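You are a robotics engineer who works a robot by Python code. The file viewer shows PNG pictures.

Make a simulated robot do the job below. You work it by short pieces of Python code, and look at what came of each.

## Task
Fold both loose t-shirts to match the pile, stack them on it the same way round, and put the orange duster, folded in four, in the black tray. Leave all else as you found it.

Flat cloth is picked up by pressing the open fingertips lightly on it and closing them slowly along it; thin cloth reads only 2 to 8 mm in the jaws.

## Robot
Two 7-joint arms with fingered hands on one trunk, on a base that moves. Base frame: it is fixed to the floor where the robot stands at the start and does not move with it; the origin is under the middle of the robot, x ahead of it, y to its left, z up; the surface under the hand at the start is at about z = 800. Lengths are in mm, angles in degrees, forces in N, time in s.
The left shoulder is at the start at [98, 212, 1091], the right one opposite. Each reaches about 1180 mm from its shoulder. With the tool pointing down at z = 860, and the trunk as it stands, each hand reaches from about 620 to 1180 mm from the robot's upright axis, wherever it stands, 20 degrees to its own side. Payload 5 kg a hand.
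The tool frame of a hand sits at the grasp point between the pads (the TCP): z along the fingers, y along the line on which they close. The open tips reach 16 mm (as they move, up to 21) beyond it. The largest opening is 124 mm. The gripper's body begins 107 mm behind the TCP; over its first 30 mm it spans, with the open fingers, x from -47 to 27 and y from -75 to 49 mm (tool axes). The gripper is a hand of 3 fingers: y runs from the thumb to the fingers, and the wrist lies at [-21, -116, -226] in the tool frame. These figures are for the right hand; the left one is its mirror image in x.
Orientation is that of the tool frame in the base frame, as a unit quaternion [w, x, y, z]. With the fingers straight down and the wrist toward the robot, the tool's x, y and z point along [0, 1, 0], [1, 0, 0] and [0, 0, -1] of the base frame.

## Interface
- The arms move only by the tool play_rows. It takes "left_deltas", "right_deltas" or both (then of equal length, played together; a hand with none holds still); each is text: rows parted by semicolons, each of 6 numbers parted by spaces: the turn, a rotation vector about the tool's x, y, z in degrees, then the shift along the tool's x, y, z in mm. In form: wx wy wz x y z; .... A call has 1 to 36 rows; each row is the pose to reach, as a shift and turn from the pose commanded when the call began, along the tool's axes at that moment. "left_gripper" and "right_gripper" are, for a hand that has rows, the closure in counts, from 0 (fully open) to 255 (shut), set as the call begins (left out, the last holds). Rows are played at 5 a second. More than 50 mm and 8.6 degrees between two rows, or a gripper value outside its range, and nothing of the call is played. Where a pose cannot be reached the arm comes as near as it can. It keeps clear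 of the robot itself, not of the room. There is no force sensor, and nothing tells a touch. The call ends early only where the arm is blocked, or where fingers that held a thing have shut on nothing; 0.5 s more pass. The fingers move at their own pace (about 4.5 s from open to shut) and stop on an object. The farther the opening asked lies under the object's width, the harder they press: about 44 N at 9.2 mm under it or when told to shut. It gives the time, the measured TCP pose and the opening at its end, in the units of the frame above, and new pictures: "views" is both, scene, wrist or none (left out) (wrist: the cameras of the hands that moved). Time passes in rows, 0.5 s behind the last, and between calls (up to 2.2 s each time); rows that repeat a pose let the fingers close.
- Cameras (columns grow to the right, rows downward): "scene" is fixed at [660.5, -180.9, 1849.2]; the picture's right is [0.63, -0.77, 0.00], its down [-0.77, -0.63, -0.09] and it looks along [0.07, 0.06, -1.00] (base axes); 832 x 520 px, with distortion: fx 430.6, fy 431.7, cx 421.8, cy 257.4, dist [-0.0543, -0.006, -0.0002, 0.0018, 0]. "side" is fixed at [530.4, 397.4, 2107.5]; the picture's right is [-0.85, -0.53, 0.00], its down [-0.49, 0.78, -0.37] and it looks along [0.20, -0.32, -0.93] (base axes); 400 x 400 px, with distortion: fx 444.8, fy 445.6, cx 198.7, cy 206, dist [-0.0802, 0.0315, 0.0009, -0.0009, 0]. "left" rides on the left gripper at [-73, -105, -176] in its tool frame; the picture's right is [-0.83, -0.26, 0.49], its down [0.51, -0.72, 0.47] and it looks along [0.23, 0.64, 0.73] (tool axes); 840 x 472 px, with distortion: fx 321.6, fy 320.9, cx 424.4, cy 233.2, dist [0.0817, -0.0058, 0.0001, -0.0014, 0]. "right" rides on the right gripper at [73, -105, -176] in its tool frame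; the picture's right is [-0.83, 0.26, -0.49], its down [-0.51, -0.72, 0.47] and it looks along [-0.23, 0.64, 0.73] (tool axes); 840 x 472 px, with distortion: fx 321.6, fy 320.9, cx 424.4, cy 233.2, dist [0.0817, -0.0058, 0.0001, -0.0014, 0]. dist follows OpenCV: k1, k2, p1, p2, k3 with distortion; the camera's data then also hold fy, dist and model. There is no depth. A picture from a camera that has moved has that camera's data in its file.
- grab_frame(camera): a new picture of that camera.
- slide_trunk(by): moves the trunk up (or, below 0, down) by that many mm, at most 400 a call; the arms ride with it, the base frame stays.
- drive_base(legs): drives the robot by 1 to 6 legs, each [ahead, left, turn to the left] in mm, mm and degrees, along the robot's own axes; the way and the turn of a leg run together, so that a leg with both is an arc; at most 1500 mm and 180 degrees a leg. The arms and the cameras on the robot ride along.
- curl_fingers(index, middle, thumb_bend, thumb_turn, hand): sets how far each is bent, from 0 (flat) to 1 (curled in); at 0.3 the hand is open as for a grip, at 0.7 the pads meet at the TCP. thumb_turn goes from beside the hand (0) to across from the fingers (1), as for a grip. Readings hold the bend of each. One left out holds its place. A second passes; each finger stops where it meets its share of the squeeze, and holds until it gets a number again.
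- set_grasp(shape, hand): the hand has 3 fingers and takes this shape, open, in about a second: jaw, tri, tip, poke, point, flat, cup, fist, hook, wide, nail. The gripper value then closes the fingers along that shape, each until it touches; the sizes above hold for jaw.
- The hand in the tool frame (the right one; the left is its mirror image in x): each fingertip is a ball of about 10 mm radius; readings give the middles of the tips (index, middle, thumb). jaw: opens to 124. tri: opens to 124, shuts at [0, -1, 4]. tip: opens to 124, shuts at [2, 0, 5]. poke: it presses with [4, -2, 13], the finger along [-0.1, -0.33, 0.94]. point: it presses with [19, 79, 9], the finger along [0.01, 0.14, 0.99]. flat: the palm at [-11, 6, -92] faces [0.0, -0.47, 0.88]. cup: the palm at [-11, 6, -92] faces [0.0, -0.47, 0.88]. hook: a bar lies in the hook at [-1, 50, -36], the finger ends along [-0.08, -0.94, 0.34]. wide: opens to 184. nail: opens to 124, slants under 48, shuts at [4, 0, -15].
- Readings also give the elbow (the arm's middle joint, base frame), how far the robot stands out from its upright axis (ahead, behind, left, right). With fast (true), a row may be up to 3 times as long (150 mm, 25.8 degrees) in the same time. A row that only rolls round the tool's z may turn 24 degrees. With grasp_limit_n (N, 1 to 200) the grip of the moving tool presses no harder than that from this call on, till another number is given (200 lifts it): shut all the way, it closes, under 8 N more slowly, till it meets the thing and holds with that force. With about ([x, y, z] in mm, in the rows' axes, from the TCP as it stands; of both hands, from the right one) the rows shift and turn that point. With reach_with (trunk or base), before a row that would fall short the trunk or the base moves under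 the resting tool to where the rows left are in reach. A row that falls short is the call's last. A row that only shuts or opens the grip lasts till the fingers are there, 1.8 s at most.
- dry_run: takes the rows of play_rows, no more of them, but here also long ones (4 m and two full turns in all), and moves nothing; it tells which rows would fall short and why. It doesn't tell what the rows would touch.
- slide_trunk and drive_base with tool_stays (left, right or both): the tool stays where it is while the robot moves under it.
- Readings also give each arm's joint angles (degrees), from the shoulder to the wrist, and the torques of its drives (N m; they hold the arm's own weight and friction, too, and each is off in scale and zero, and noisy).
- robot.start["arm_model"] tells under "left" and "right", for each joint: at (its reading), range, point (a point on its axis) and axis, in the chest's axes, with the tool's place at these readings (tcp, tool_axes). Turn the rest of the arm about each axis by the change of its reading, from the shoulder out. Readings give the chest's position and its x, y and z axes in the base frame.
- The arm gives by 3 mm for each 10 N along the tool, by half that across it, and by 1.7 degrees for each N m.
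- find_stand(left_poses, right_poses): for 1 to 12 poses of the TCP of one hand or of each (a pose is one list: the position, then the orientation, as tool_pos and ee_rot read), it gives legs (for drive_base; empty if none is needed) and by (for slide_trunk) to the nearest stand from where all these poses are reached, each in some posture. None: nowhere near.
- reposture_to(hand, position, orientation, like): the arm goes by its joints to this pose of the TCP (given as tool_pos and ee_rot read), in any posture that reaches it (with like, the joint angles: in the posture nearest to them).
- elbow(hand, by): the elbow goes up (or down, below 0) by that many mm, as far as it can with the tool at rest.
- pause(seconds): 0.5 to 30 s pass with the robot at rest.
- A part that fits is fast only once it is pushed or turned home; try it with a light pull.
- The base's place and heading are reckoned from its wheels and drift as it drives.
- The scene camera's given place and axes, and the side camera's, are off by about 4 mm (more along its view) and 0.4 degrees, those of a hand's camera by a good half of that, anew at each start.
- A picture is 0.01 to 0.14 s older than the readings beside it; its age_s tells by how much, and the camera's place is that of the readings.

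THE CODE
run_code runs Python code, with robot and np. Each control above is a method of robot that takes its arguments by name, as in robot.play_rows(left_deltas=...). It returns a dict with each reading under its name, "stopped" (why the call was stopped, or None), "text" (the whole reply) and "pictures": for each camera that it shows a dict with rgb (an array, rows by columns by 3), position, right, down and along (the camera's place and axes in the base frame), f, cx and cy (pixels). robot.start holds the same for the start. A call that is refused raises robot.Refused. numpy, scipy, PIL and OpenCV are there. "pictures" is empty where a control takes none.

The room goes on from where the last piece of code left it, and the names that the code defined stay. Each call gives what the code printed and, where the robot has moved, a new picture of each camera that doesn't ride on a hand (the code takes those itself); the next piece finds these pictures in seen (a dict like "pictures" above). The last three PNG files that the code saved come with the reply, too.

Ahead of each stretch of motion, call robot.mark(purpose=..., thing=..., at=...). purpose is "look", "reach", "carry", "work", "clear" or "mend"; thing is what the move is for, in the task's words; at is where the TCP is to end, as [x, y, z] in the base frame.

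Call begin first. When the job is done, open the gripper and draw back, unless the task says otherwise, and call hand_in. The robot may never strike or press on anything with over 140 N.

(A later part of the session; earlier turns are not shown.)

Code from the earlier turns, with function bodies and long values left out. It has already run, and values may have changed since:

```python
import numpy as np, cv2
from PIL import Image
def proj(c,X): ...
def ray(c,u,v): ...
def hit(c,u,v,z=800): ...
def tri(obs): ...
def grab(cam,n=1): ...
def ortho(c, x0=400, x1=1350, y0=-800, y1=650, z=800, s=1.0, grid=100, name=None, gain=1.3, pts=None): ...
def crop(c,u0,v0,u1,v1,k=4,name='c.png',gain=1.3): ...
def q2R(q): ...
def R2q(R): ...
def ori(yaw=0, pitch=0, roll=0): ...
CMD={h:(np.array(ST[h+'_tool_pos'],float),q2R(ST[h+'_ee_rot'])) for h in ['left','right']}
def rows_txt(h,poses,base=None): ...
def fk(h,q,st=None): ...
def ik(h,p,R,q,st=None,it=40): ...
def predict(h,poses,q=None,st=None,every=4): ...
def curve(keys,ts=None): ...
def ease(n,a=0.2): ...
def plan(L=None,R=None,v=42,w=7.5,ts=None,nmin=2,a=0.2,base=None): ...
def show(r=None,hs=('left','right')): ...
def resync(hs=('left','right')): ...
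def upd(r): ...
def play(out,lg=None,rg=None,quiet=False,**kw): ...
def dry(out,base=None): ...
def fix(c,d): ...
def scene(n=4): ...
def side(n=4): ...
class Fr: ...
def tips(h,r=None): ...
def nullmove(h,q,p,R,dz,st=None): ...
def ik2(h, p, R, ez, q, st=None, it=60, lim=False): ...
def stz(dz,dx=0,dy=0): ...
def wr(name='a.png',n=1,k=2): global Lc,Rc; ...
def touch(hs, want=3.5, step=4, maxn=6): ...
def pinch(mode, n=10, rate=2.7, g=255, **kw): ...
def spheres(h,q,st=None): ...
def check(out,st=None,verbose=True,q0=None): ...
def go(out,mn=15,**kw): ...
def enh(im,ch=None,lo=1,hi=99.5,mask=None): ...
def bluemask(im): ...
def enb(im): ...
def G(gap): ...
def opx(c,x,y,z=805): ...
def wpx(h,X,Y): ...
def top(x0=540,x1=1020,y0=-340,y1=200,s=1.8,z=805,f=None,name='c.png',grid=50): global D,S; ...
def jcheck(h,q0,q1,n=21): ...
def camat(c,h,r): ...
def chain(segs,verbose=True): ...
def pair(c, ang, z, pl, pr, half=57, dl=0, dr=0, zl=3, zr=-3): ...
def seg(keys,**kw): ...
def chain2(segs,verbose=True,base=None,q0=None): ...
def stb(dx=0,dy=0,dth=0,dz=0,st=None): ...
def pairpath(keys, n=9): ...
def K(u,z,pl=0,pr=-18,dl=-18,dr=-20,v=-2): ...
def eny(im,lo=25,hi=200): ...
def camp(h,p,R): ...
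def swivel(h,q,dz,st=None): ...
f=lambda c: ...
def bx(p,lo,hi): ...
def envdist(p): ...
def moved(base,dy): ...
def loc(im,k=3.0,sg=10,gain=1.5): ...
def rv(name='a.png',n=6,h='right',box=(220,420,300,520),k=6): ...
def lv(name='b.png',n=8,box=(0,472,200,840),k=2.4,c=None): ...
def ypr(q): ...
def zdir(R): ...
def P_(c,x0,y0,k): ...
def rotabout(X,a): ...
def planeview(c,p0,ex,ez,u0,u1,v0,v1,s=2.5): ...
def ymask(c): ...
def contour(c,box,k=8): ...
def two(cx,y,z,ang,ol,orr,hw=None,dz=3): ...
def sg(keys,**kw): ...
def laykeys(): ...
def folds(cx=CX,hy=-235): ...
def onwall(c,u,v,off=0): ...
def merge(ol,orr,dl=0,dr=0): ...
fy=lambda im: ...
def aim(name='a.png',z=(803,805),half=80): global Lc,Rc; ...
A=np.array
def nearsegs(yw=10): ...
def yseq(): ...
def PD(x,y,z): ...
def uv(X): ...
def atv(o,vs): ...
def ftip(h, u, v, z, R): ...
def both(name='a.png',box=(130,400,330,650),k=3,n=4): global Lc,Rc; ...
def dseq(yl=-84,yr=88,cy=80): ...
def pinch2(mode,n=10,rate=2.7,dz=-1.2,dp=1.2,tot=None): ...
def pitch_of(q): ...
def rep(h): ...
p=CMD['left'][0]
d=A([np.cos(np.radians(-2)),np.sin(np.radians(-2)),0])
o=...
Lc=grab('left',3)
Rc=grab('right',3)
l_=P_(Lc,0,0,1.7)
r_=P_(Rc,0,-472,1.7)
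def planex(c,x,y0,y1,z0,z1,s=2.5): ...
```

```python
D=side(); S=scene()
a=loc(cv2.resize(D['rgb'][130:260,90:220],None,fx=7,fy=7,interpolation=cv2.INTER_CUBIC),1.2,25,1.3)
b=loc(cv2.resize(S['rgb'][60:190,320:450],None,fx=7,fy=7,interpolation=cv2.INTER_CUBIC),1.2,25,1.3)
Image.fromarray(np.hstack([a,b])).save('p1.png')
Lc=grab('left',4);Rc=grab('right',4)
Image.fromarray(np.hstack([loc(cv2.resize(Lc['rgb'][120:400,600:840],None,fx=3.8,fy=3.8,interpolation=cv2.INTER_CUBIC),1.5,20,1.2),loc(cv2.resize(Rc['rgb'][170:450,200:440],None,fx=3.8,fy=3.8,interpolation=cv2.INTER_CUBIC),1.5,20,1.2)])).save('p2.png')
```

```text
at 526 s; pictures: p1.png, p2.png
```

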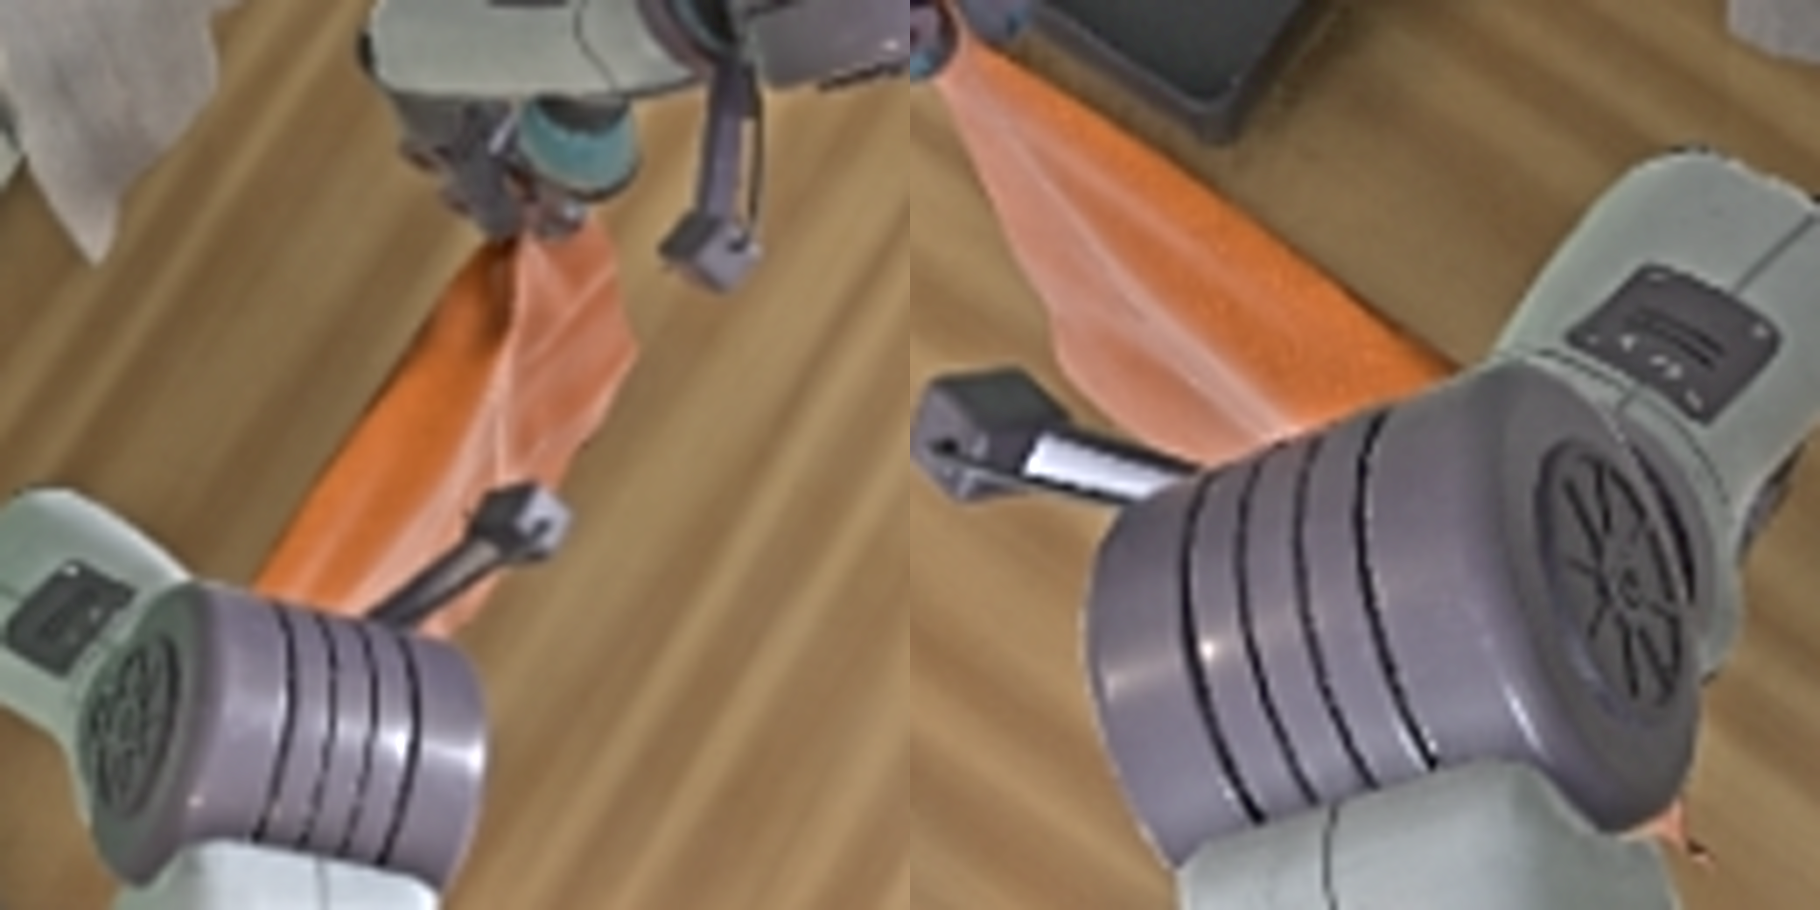

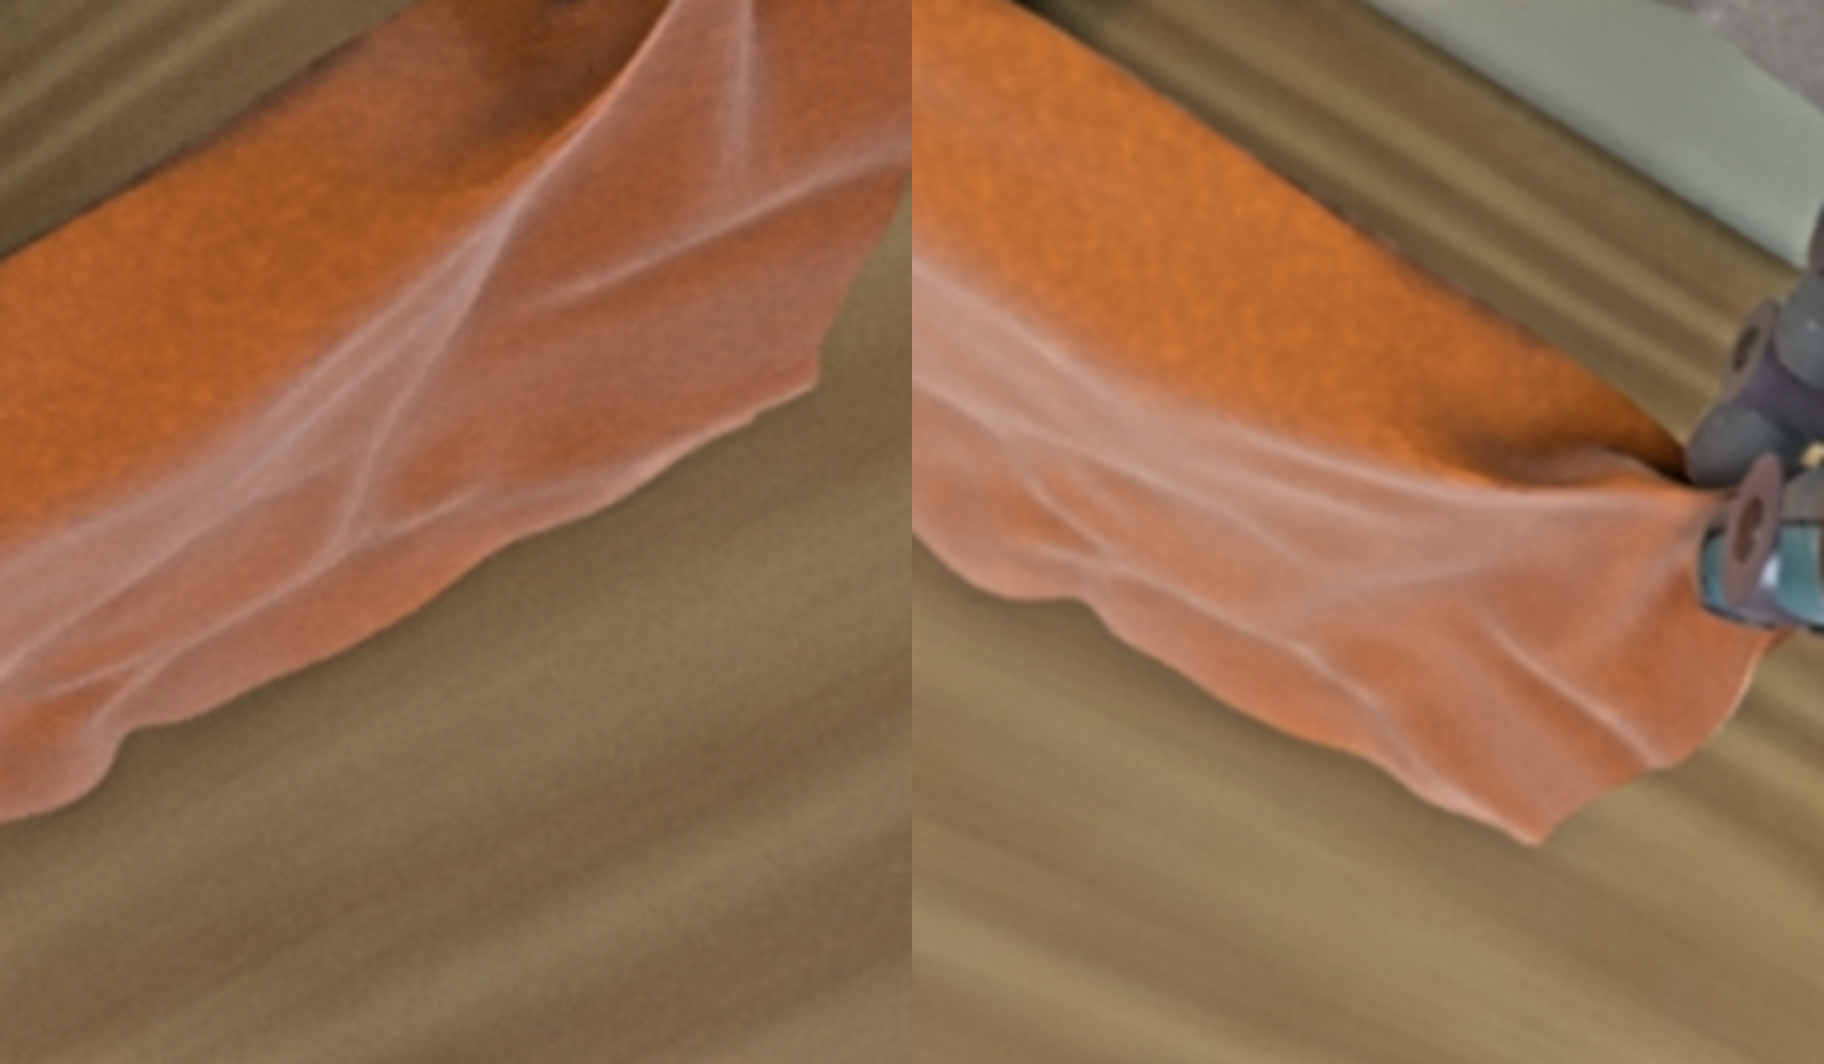

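```python
def dk(x,z,yc=70,hw=120,p=0,yl=-2,yr=5): return (A([x-2,yc+hw,z+3.]),ori(yl,p)),(A([x+2,yc-hw,z-3.]),ori(yr,p))
o=plan(**seg([dk(895,1068,85,119),dk(868,1015,72),dk(800,950),dk(730,895),dk(700,872)]),v=24)
go(o)
top(620,1020,-150,290,s=2.1,name='t17.png',z=803)
Lc=grab('left',3);Rc=grab('right',3); Image.fromarray(np.hstack([loc(ortho(c,680,1000,-130,270,z=z,s=2.3,grid=50,gain=1),1,20,1.3) for c,z in ((Lc,806),(Rc,799))])).save('a16.png')
```

```text
clear: [('right elbow-rrail', (41, 17)), ('Lcam-Rcam', (52, 0)), ('left palm-pile', (53, 17)), ('left palm-towelG', (78, 3)), ('left jlim4', (89, 17))]
  end left [ 113.   42. -105.  122.   40.  -76.   93.] elb [ 517.  640. 1207.]
  end right [ 115.   55. -107.  120.   42.  -58.   73.] elb [ 362. -441. 1220.]
t 529.7 rows 18
left pos [697.8 189.9 875.9] err [-0.2 -0.1  0.9] rerr [ 0.   0.  -0.1] gap 0.0 elb [ 516.  641. 1205.]
   tips [[-9.0, 6.1, 5.7], [12.0, 6.2, 5.1], [-0.9, -11.8, 3.8]] z [870.2 870.8 872.1] q [ 113.   42. -104.  122.   40.  -76.   93.] tq [34.14, 4.58, 16.72, 4.45, -1.4, -0.36, -0.02]
right pos [701.6 -50.2 869.6] err [-0.4 -0.2  0.6] rerr [-0.   0.2 -0.1] gap 0.0 elb [ 360. -442. 1218.]
   tips [[8.9, 5.6, 5.8], [-13.6, 4.0, 4.9], [0.5, -10.0, 3.7]] z [863.8 864.7 865.9] q [ 114.   56. -106.  120.   43.  -58.   72.] tq [34.19, -0.15, 14.23, -0.79, -0.81, -0.13, 0.05]
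at 530 s; pictures: scene, side, t17.png, a16.png
```

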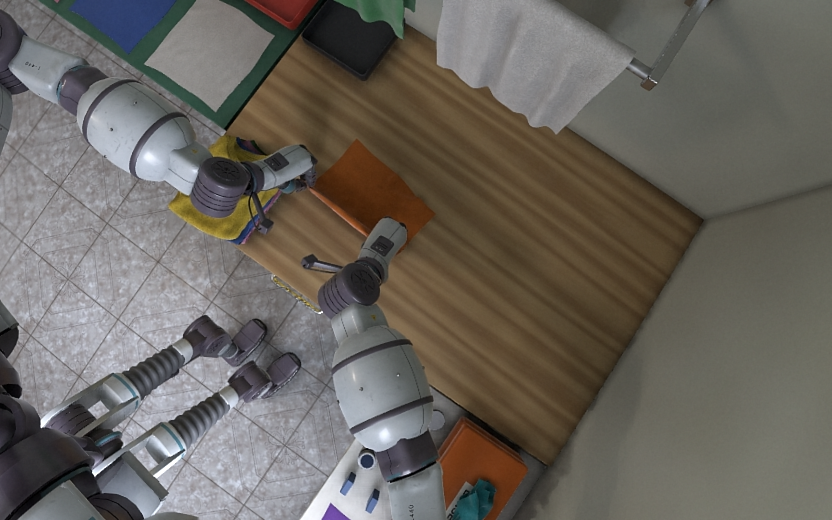

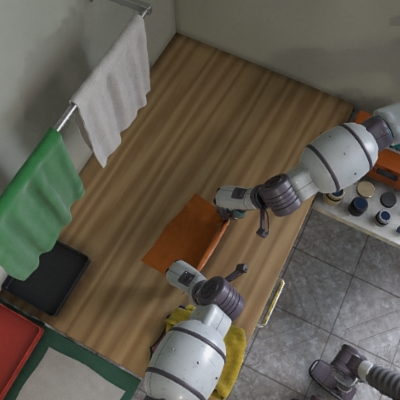

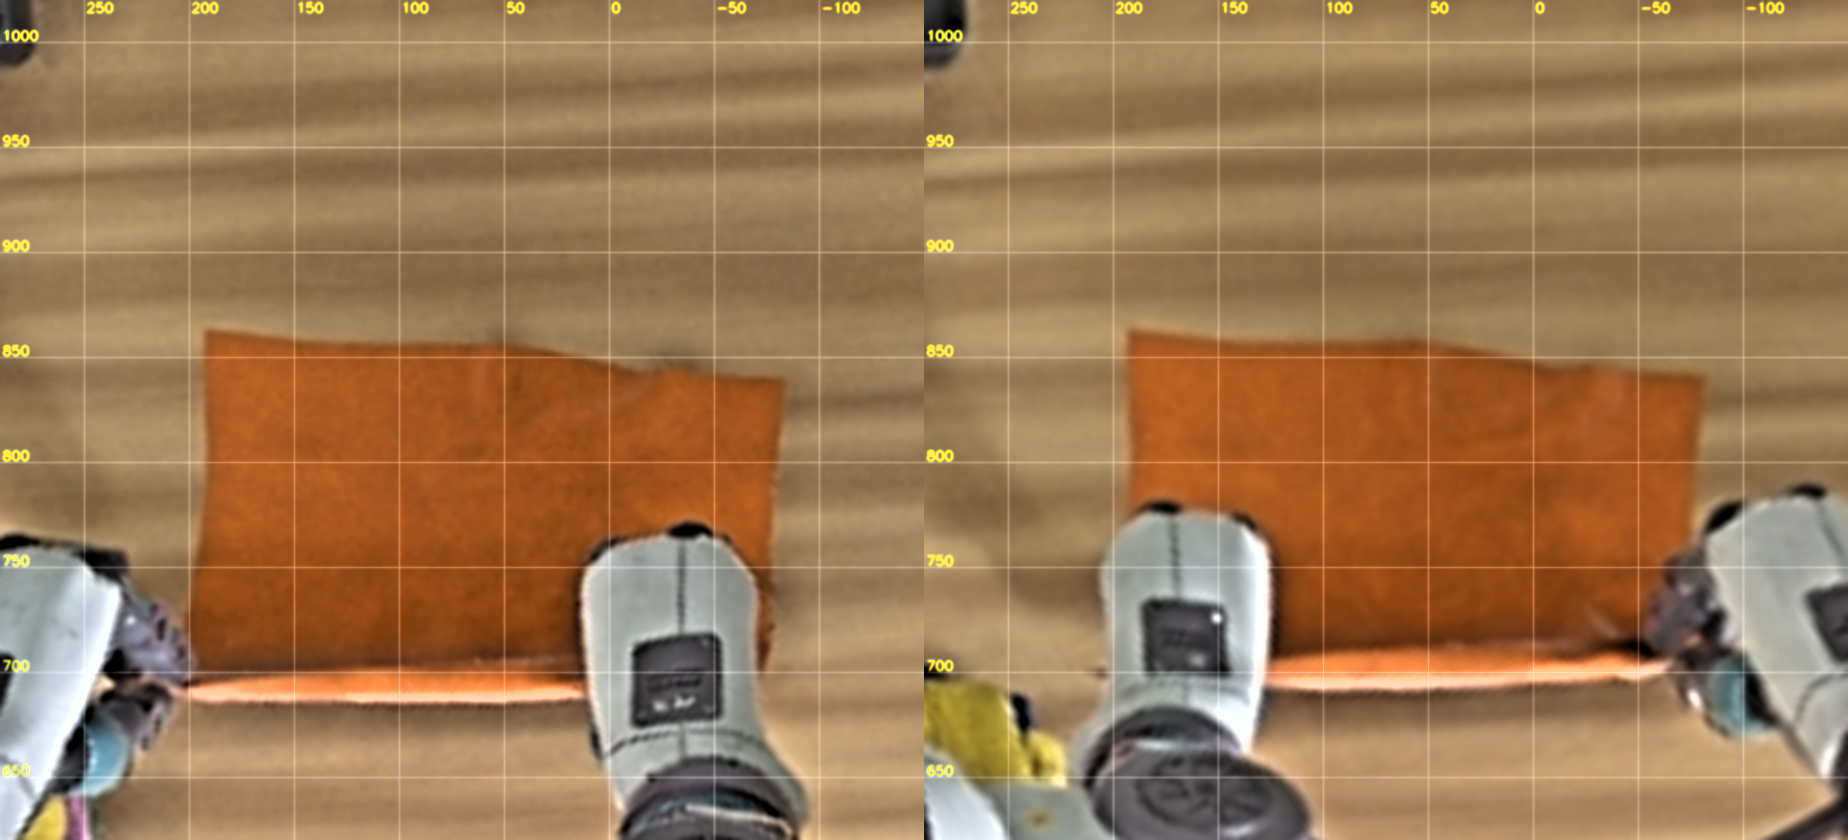

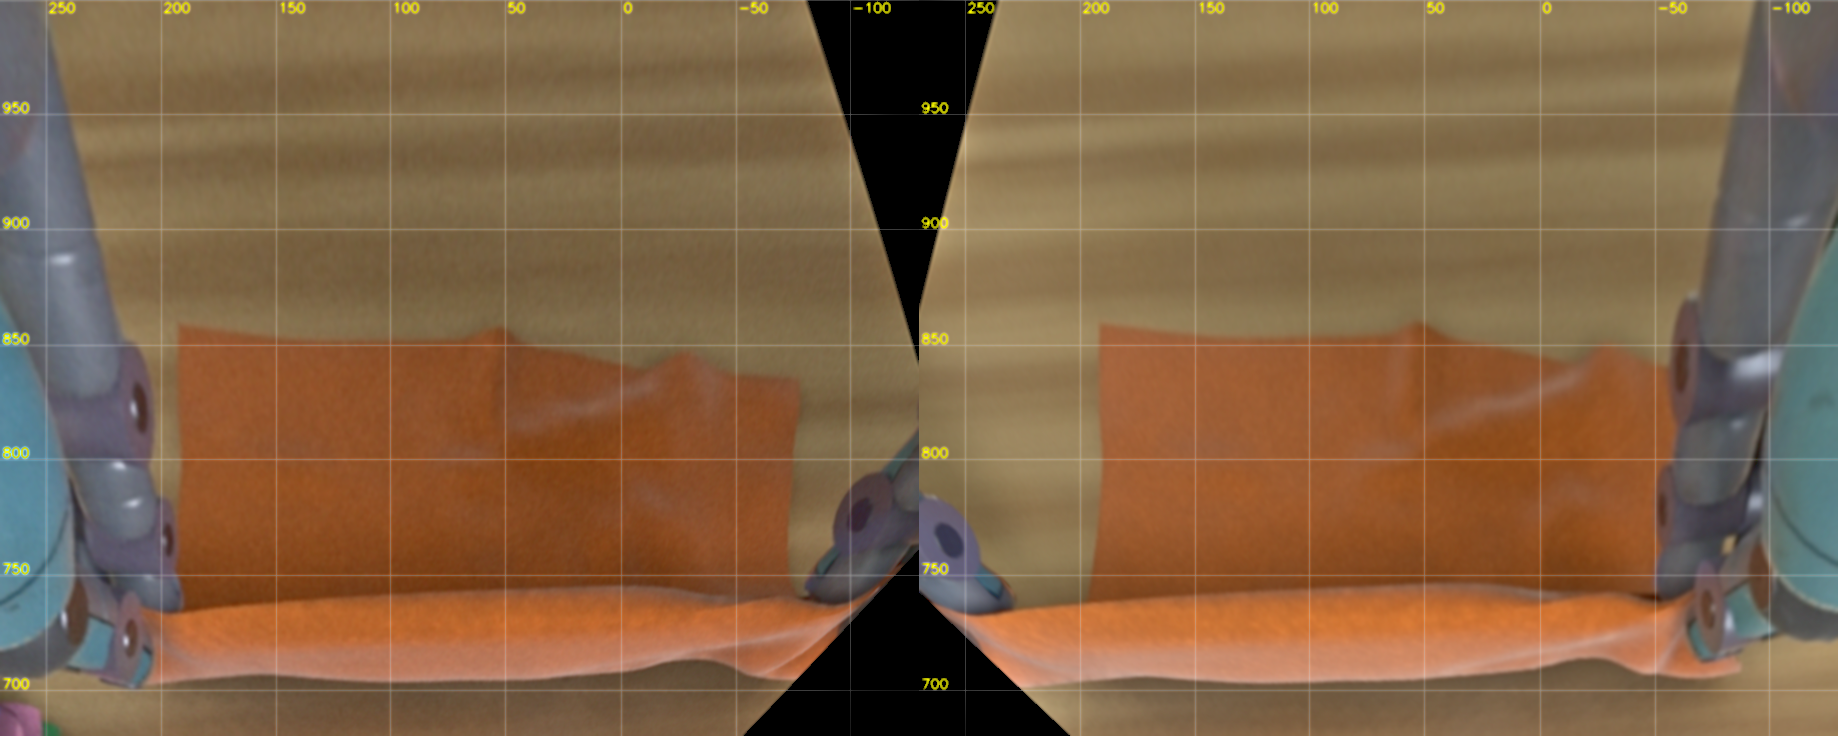

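```python
o=plan(L=[(A([738,180,878.]),ori(-4,4)),(A([772,173,862.]),ori(-5,9)),(A([790,171,842.]),ori(-5,12))],
       R=[(A([728,-54,870.]),ori(2,4)),(A([753,-58,855.]),ori(-1,9)),(A([768,-60,836.]),ori(-3,12))],v=18)
go(o)
top(620,920,-150,290,s=2.1,name='t18.png',z=803); 
Lc=grab('left',3);Rc=grab('right',3); Image.fromarray(np.vstack([loc(cv2.resize(c['rgb'],None,fx=1.7,fy=1.7,interpolation=cv2.INTER_CUBIC),1,20,1.3) for c in (Lc,Rc)])).save('a17.png')
```

```text
clear: [('right elbow-rrail', (41, 0)), ('Lcam-Rcam', (41, 7)), ('left palm-pile', (43, 7)), ('left wrist-pile', (81, 7)), ('left jlim4', (92, 0))]
  end left [ 109.   38. -106.  111.   24.  -68.   94.] elb [ 529.  615. 1175.]
  end right [ 107.   52. -105.  114.   22.  -59.   88.] elb [ 378. -424. 1177.]
t 531.8 rows 8
left pos [789.6 170.6 842.6] err [-0.4 -0.4  0.6] rerr [ 0.1 -0.1  0.1] gap 0.0 elb [ 529.  615. 1176.]
   tips [[-8.8, 5.2, 6.1], [12.0, 6.2, 5.1], [-0.9, -11.8, 3.8]] z [837.7 838.9 836.4] q [ 109.   38. -106.  112.   24.  -68.   94.] tq [37.06, 4.91, 18.01, 6.15, -1.83, -0.2, 0.2]
right pos [767.9 -60.5 835.9] err [-0.1 -0.5 -0.1] rerr [ 0.1 -0.  -0.1] gap 0.0 elb [ 378. -424. 1176.]
   tips [[8.9, 5.6, 5.8], [-17.3, 1.2, 4.2], [0.5, -10.0, 3.7]] z [831.4 832.  830.2] q [ 107.   52. -105.  114.   22.  -60.   87.] tq [35.8, 1.05, 14.53, 1.42, -1.15, -0.11, 0.25]
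at 532 s; pictures: scene, side, t18.png, a17.png
```

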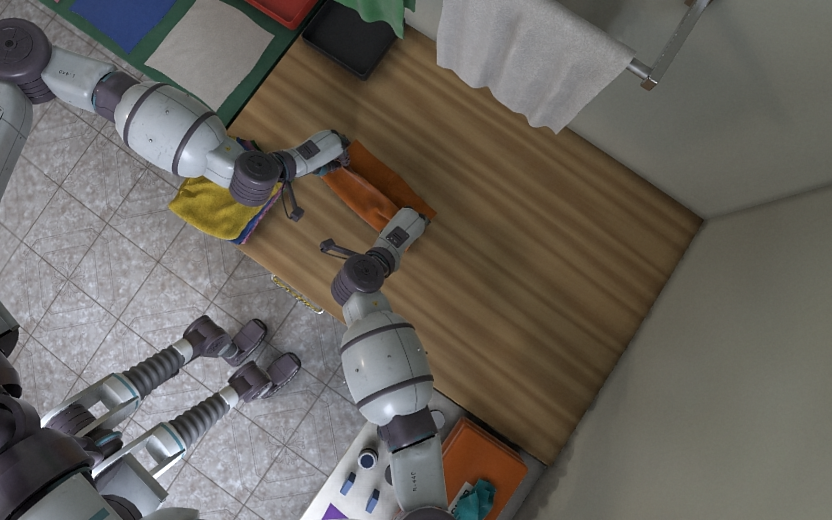

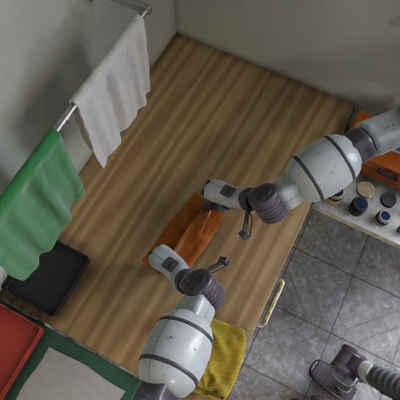

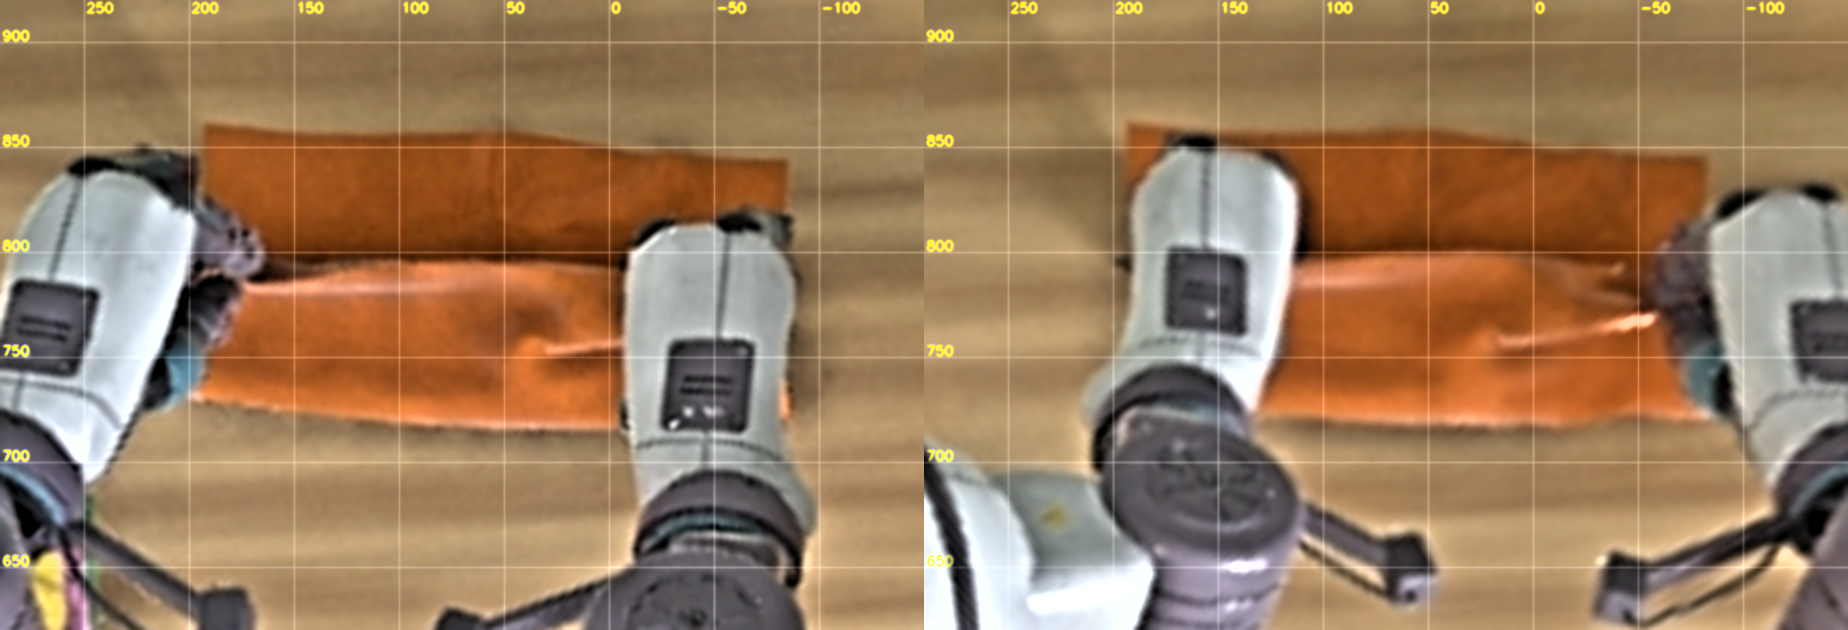

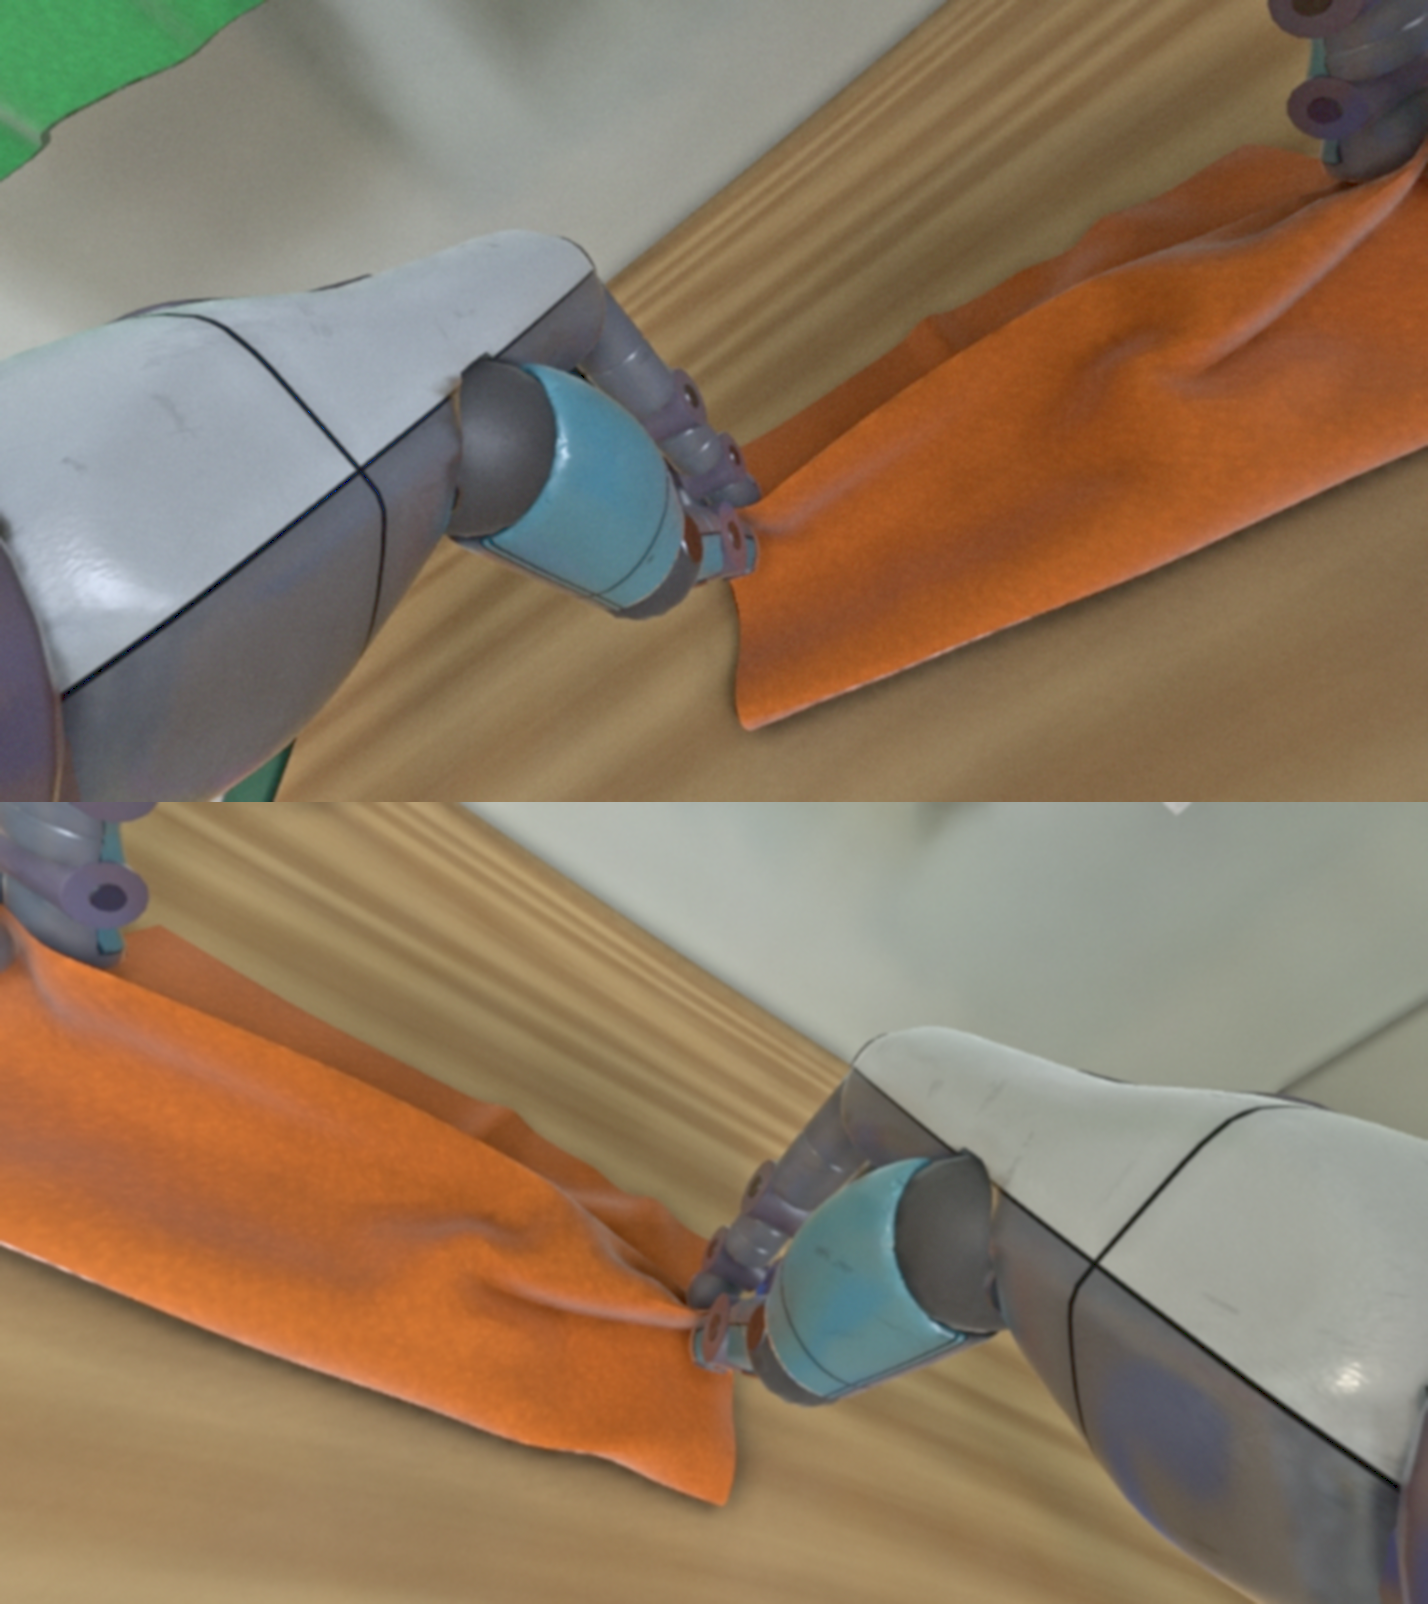

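```python
o1=plan(L=[(A([796,171,838.]),ori(-4,21)),(A([791,171,827.]),ori(-4,22))],R=[(A([777,-61,832.]),ori(-2,21)),(A([772,-61,821.]),ori(-2,22))],v=7,w=4)
m=check(o1)
n=11; fw=A([np.cos(np.radians(-4)),np.sin(np.radians(-4)),0])
def rel(p,yaw,i,z0):
    t=min(1,(i+1)/9); pt=22-20*t
    return (A([p[0],p[1],z0-3*t])+fw*27*t,ori(yaw,pt))
o2={'left':[rel((791,171),-4,i,827) for i in range(n)],'right':[rel((772,-61),-2,i,821) for i in range(n)]}
print(check(o2,q0=dict(check.q)))
```

```text
clear: [('left palm-pile', (19, 6)), ('left wrist-pile', (37, 6)), ('Lcam-Rcam', (41, 0)), ('right elbow-rrail', (61, 0)), ('left fore-pile', (63, 6))]
  end left [ 105.   38. -108.  113.    8.  -72.  102.] elb [ 523.  614. 1146.]
  end right [ 101.   53. -104.  115.    4.  -59.   96.] elb [ 364. -428. 1147.]
clear: [('left palm-pile', (24, 0)), ('Lcam-Rcam', (41, 6)), ('left wrist-pile', (44, 0)), ('right elbow-rrail', (66, 0)), ('left fore-pile', (70, 0))]
  end left [ 110.   35. -106.  102.   39.  -64.   86.] elb [ 543.  591. 1185.]
  end right [ 110.   48. -107.  104.   39.  -55.   77.] elb [ 410. -400. 1192.]
24
at 532 s; pictures: none, as the robot has not moved
```

```python
go(o1,quiet=True)
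def rel(p,yaw,i,z0):
    t=min(1,(i+1)/9); pt=22-24*min(1,(i+1)/7)
    return (A([p[0],p[1],z0-4*t])+fw*29*t,ori(yaw,pt))
o2={'left':[rel((791,171),-4,i,827) for i in range(10)],'right':[rel((772,-61),-2,i,821) for i in range(10)]}
for k,(dx,dz) in enumerate([(3,6),(5,18),(5,34),(3,48)]):
    for h in o2: o2[h].append((o2[h][9][0]+[dx,0,dz],o2[h][9][1]))
robot.mark(purpose='clear',thing='orange duster',at=[823,169,871])
go(o2,lg=G(54),rg=G(54))
top(620,920,-150,290,s=2.1,name='t19.png',z=803); 
Lc=grab('left',3);Rc=grab('right',3); Image.fromarray(np.vstack([loc(cv2.resize(c['rgb'],None,fx=1.7,fy=1.7,interpolation=cv2.INTER_CUBIC),1,20,1.3) for c in (Lc,Rc)])).save('a18.png')
```

```text
clear: [('left palm-pile', (19, 6)), ('left wrist-pile', (37, 6)), ('Lcam-Rcam', (41, 0)), ('right elbow-rrail', (61, 0)), ('left fore-pile', (63, 6))]
  end left [ 105.   38. -108.  113.    8.  -72.  102.] elb [ 523.  614. 1146.]
  end right [ 101.   53. -104.  115.    4.  -59.   96.] elb [ 364. -428. 1147.]
clear: [('left palm-pile', (26, 0)), ('Lcam-Rcam', (41, 13)), ('left wrist-pile', (48, 0)), ('right elbow-rrail', (66, 0)), ('left fore-pile', (73, 0))]
  end left [ 114.   35. -104.  101.   49.  -65.   80.] elb [ 546.  591. 1215.]
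  end right [ 115.   47. -106.  104.   50.  -57.   70.] elb [ 415. -398. 1224.]
t 537.5 rows 14
left pos [822.4 168.7 871.5] err [-0.5 -0.3  0.5] rerr [-0.1 -0.3  0.3] gap 53.5 elb [ 546.  592. 1215.]
   tips [[-9.1, 36.7, 4.8], [16.0, 36.1, 5.0], [0.0, -37.1, 2.6]] z [865.6 865.2 870.1] q [ 114.   35. -104.  101.   49.  -65.   80.] tq [40.88, 3.47, 18.84, 3.25, -1.33, 0.28, 0.1]
right pos [803.8 -63.7 864.7] err [-0.1 -0.7 -0.3] rerr [ 0.   0.2 -0.1] gap 54.9 elb [ 414. -399. 1223.]
   tips [[9.7, 37.6, 5.2], [-16.2, 36.2, 5.0], [-0.2, -37.8, 2.2]] z [858.2 858.4 863.8] q [ 116.   47. -106.  104.   51.  -57.   70.] tq [41.2, -1.98, 15.24, -1.57, -0.75, 0.3, 0.12]
at 538 s; pictures: scene, side, t19.png, a18.png
```

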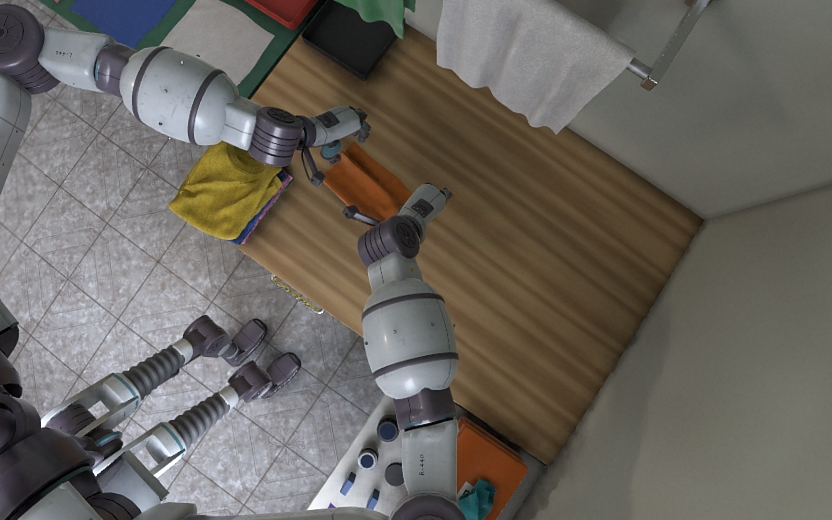

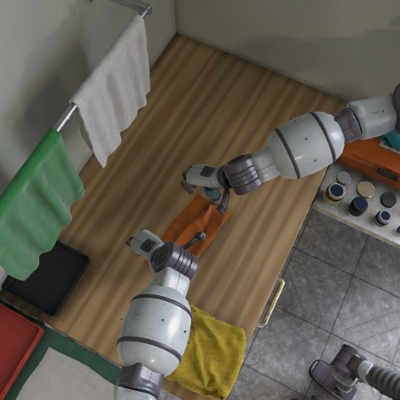

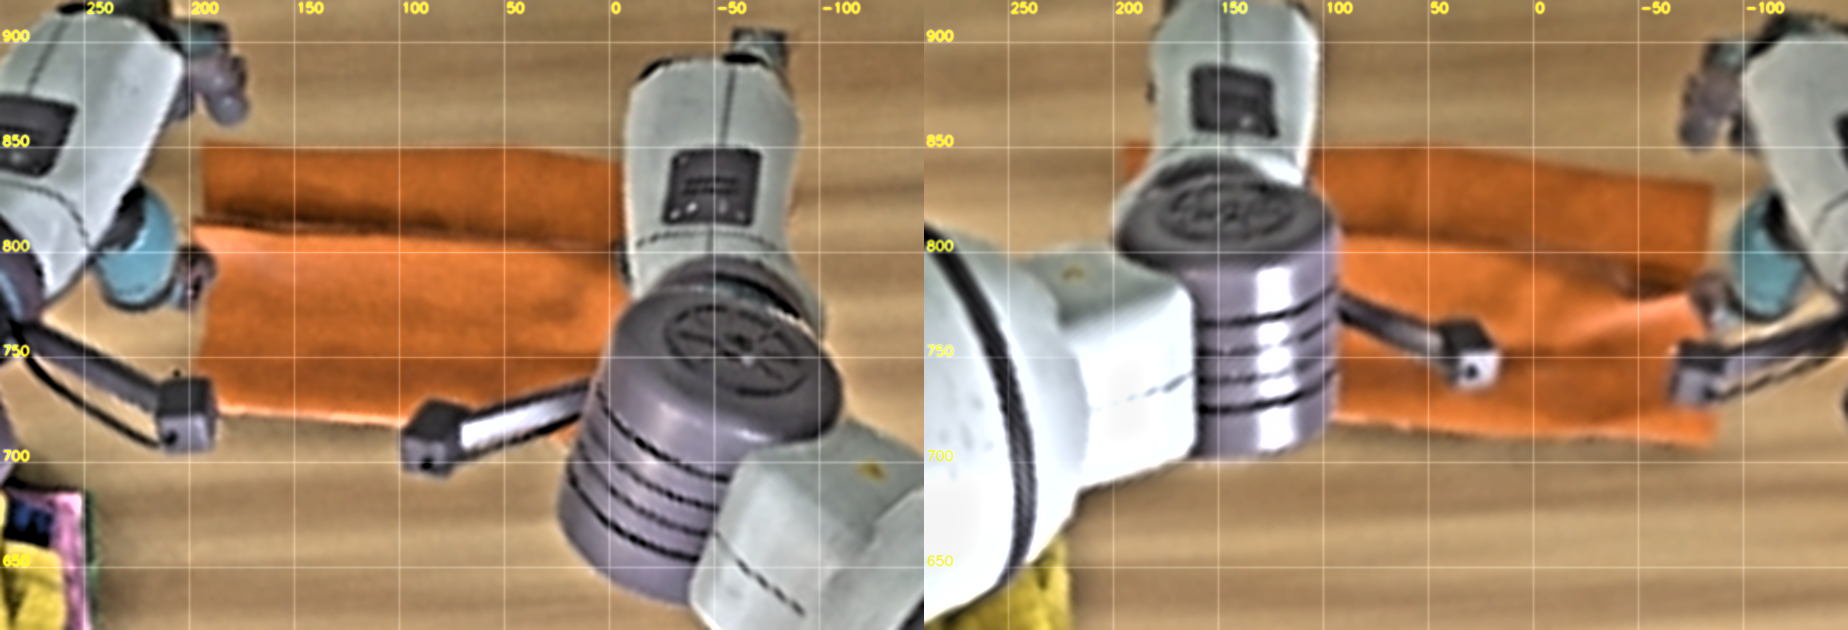

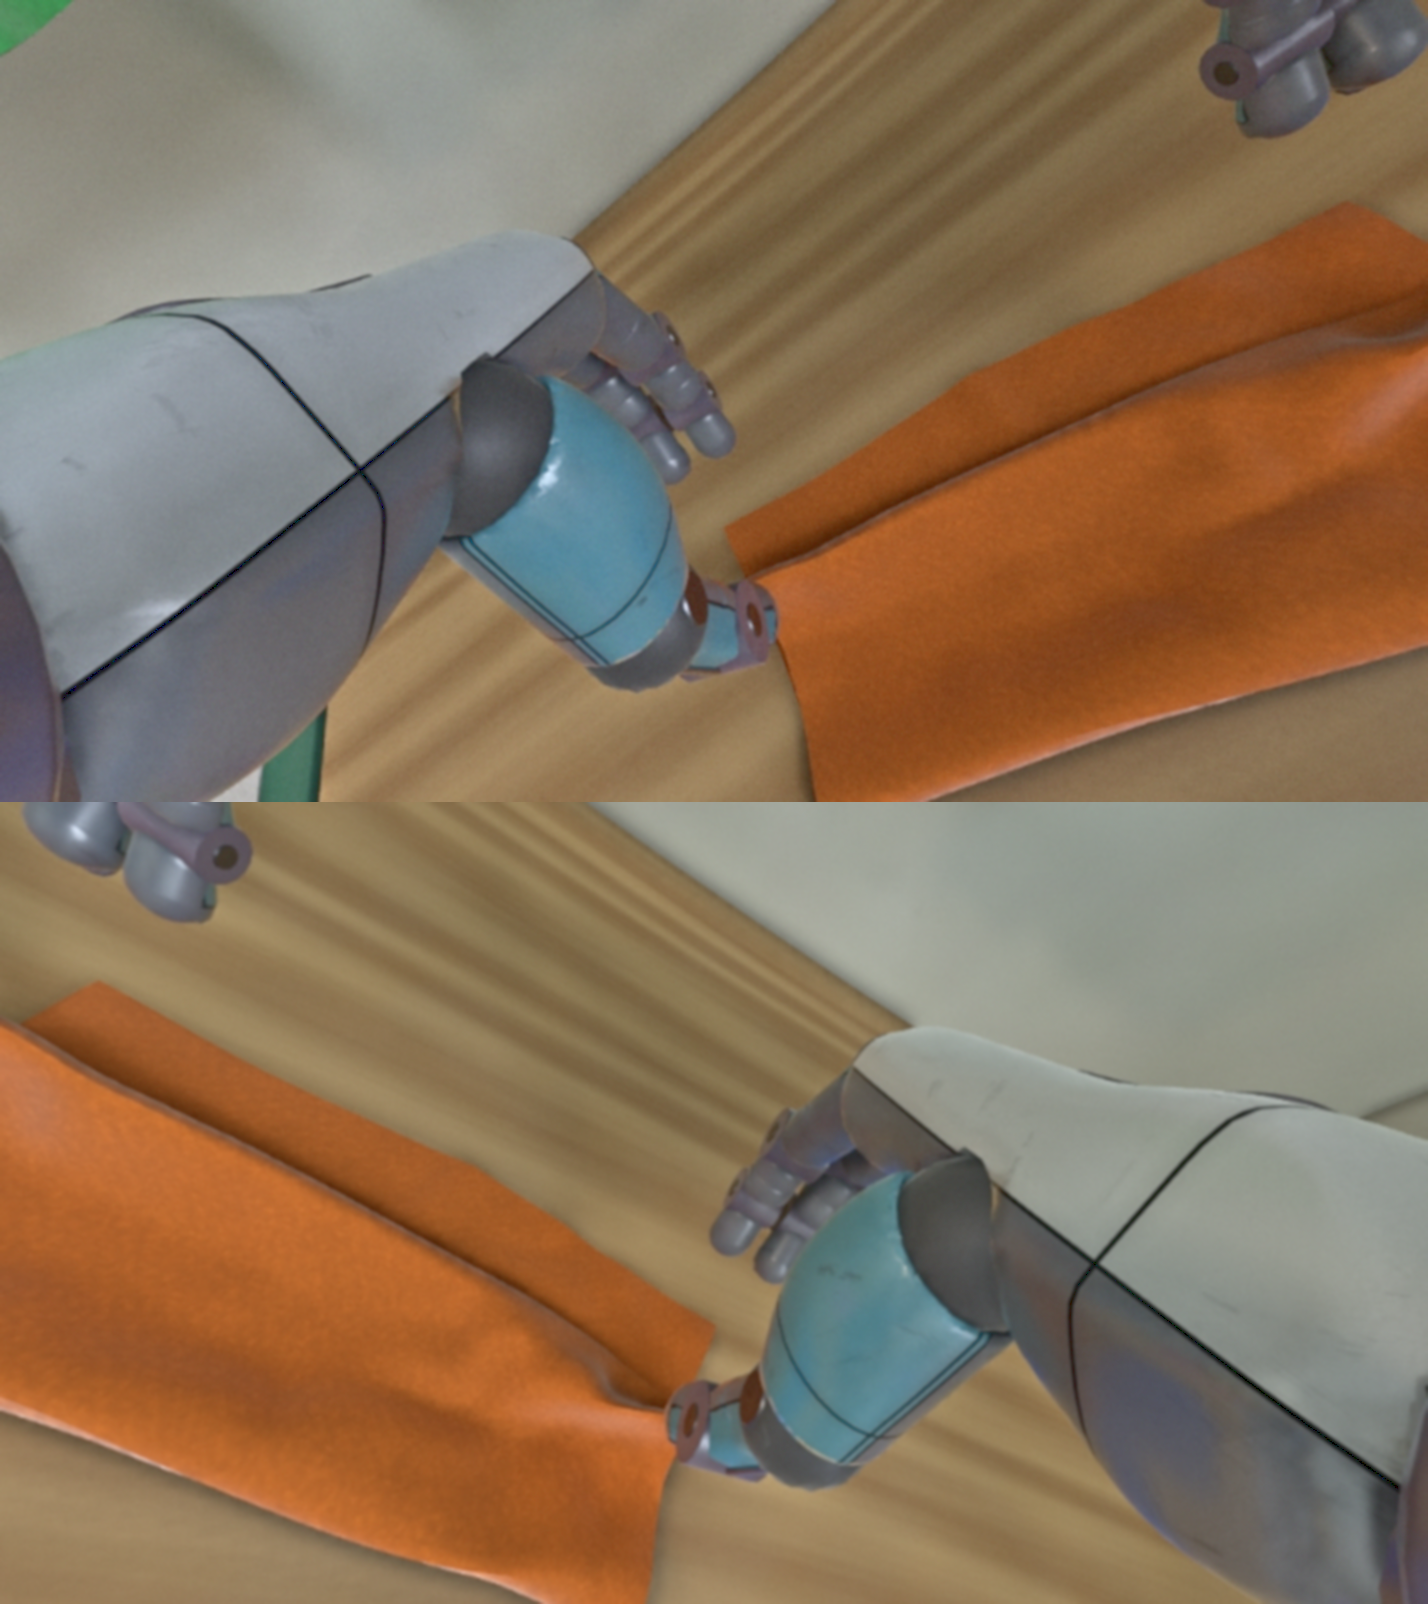

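```python
robot.mark(purpose='mend',thing='orange duster',at=[739,168,818])
o=plan(L=[(A([775,168,866.]),ori(-4,0)),(A([740,167,845.]),ori(-4,1))],R=[(A([760,-62,860.]),ori(-3,0)),(A([726,-60,839.]),ori(-3,1))],v=18)
go(o,lg=G(27),rg=G(27))
aim('a.png',z=(808,802))
```

```text
clear: [('Lcam-Rcam', (34, 6)), ('left palm-pile', (41, 6)), ('right elbow-rrail', (54, 6)), ('Lcam-Rwrist', (96, 6)), ('Lwrist-Rcam', (100, 6))]
  end left [ 112.   38. -106.  114.   38.  -71.   91.] elb [ 533.  612. 1196.]
  end right [ 112.   53. -108.  116.   38.  -61.   82.] elb [ 378. -428. 1205.]
t 539.8 rows 7
left pos [739.5 167.6 845.7] err [-0.5  0.6  0.7] rerr [ 0.  -0.1  0.1] gap 27.6 elb [ 533.  612. 1198.]
   tips [[-8.2, 23.0, 4.8], [16.2, 23.2, 5.2], [-0.4, -24.7, 3.1]] z [841.3 840.9 842.2] q [ 112.   38. -106.  114.   38.  -70.   91.] tq [36.97, 4.23, 17.12, 5.43, -1.51, -0.06, 0.15]
right pos [726.1 -60.6 839.2] err [ 0.1 -0.6  0.2] rerr [-0.1 -0.1 -0.1] gap 26.6 elb [ 378. -428. 1207.]
   tips [[8.1, 23.3, 5.1], [-16.5, 23.1, 4.8], [0.3, -24.5, 4.1]] z [834.5 834.9 834.6] q [ 112.   53. -108.  116.   38.  -60.   82.] tq [35.4, -0.92, 14.31, 0.4, -0.76, 0.1, 0.1]
at 540 s; pictures: scene, side, a.png
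```

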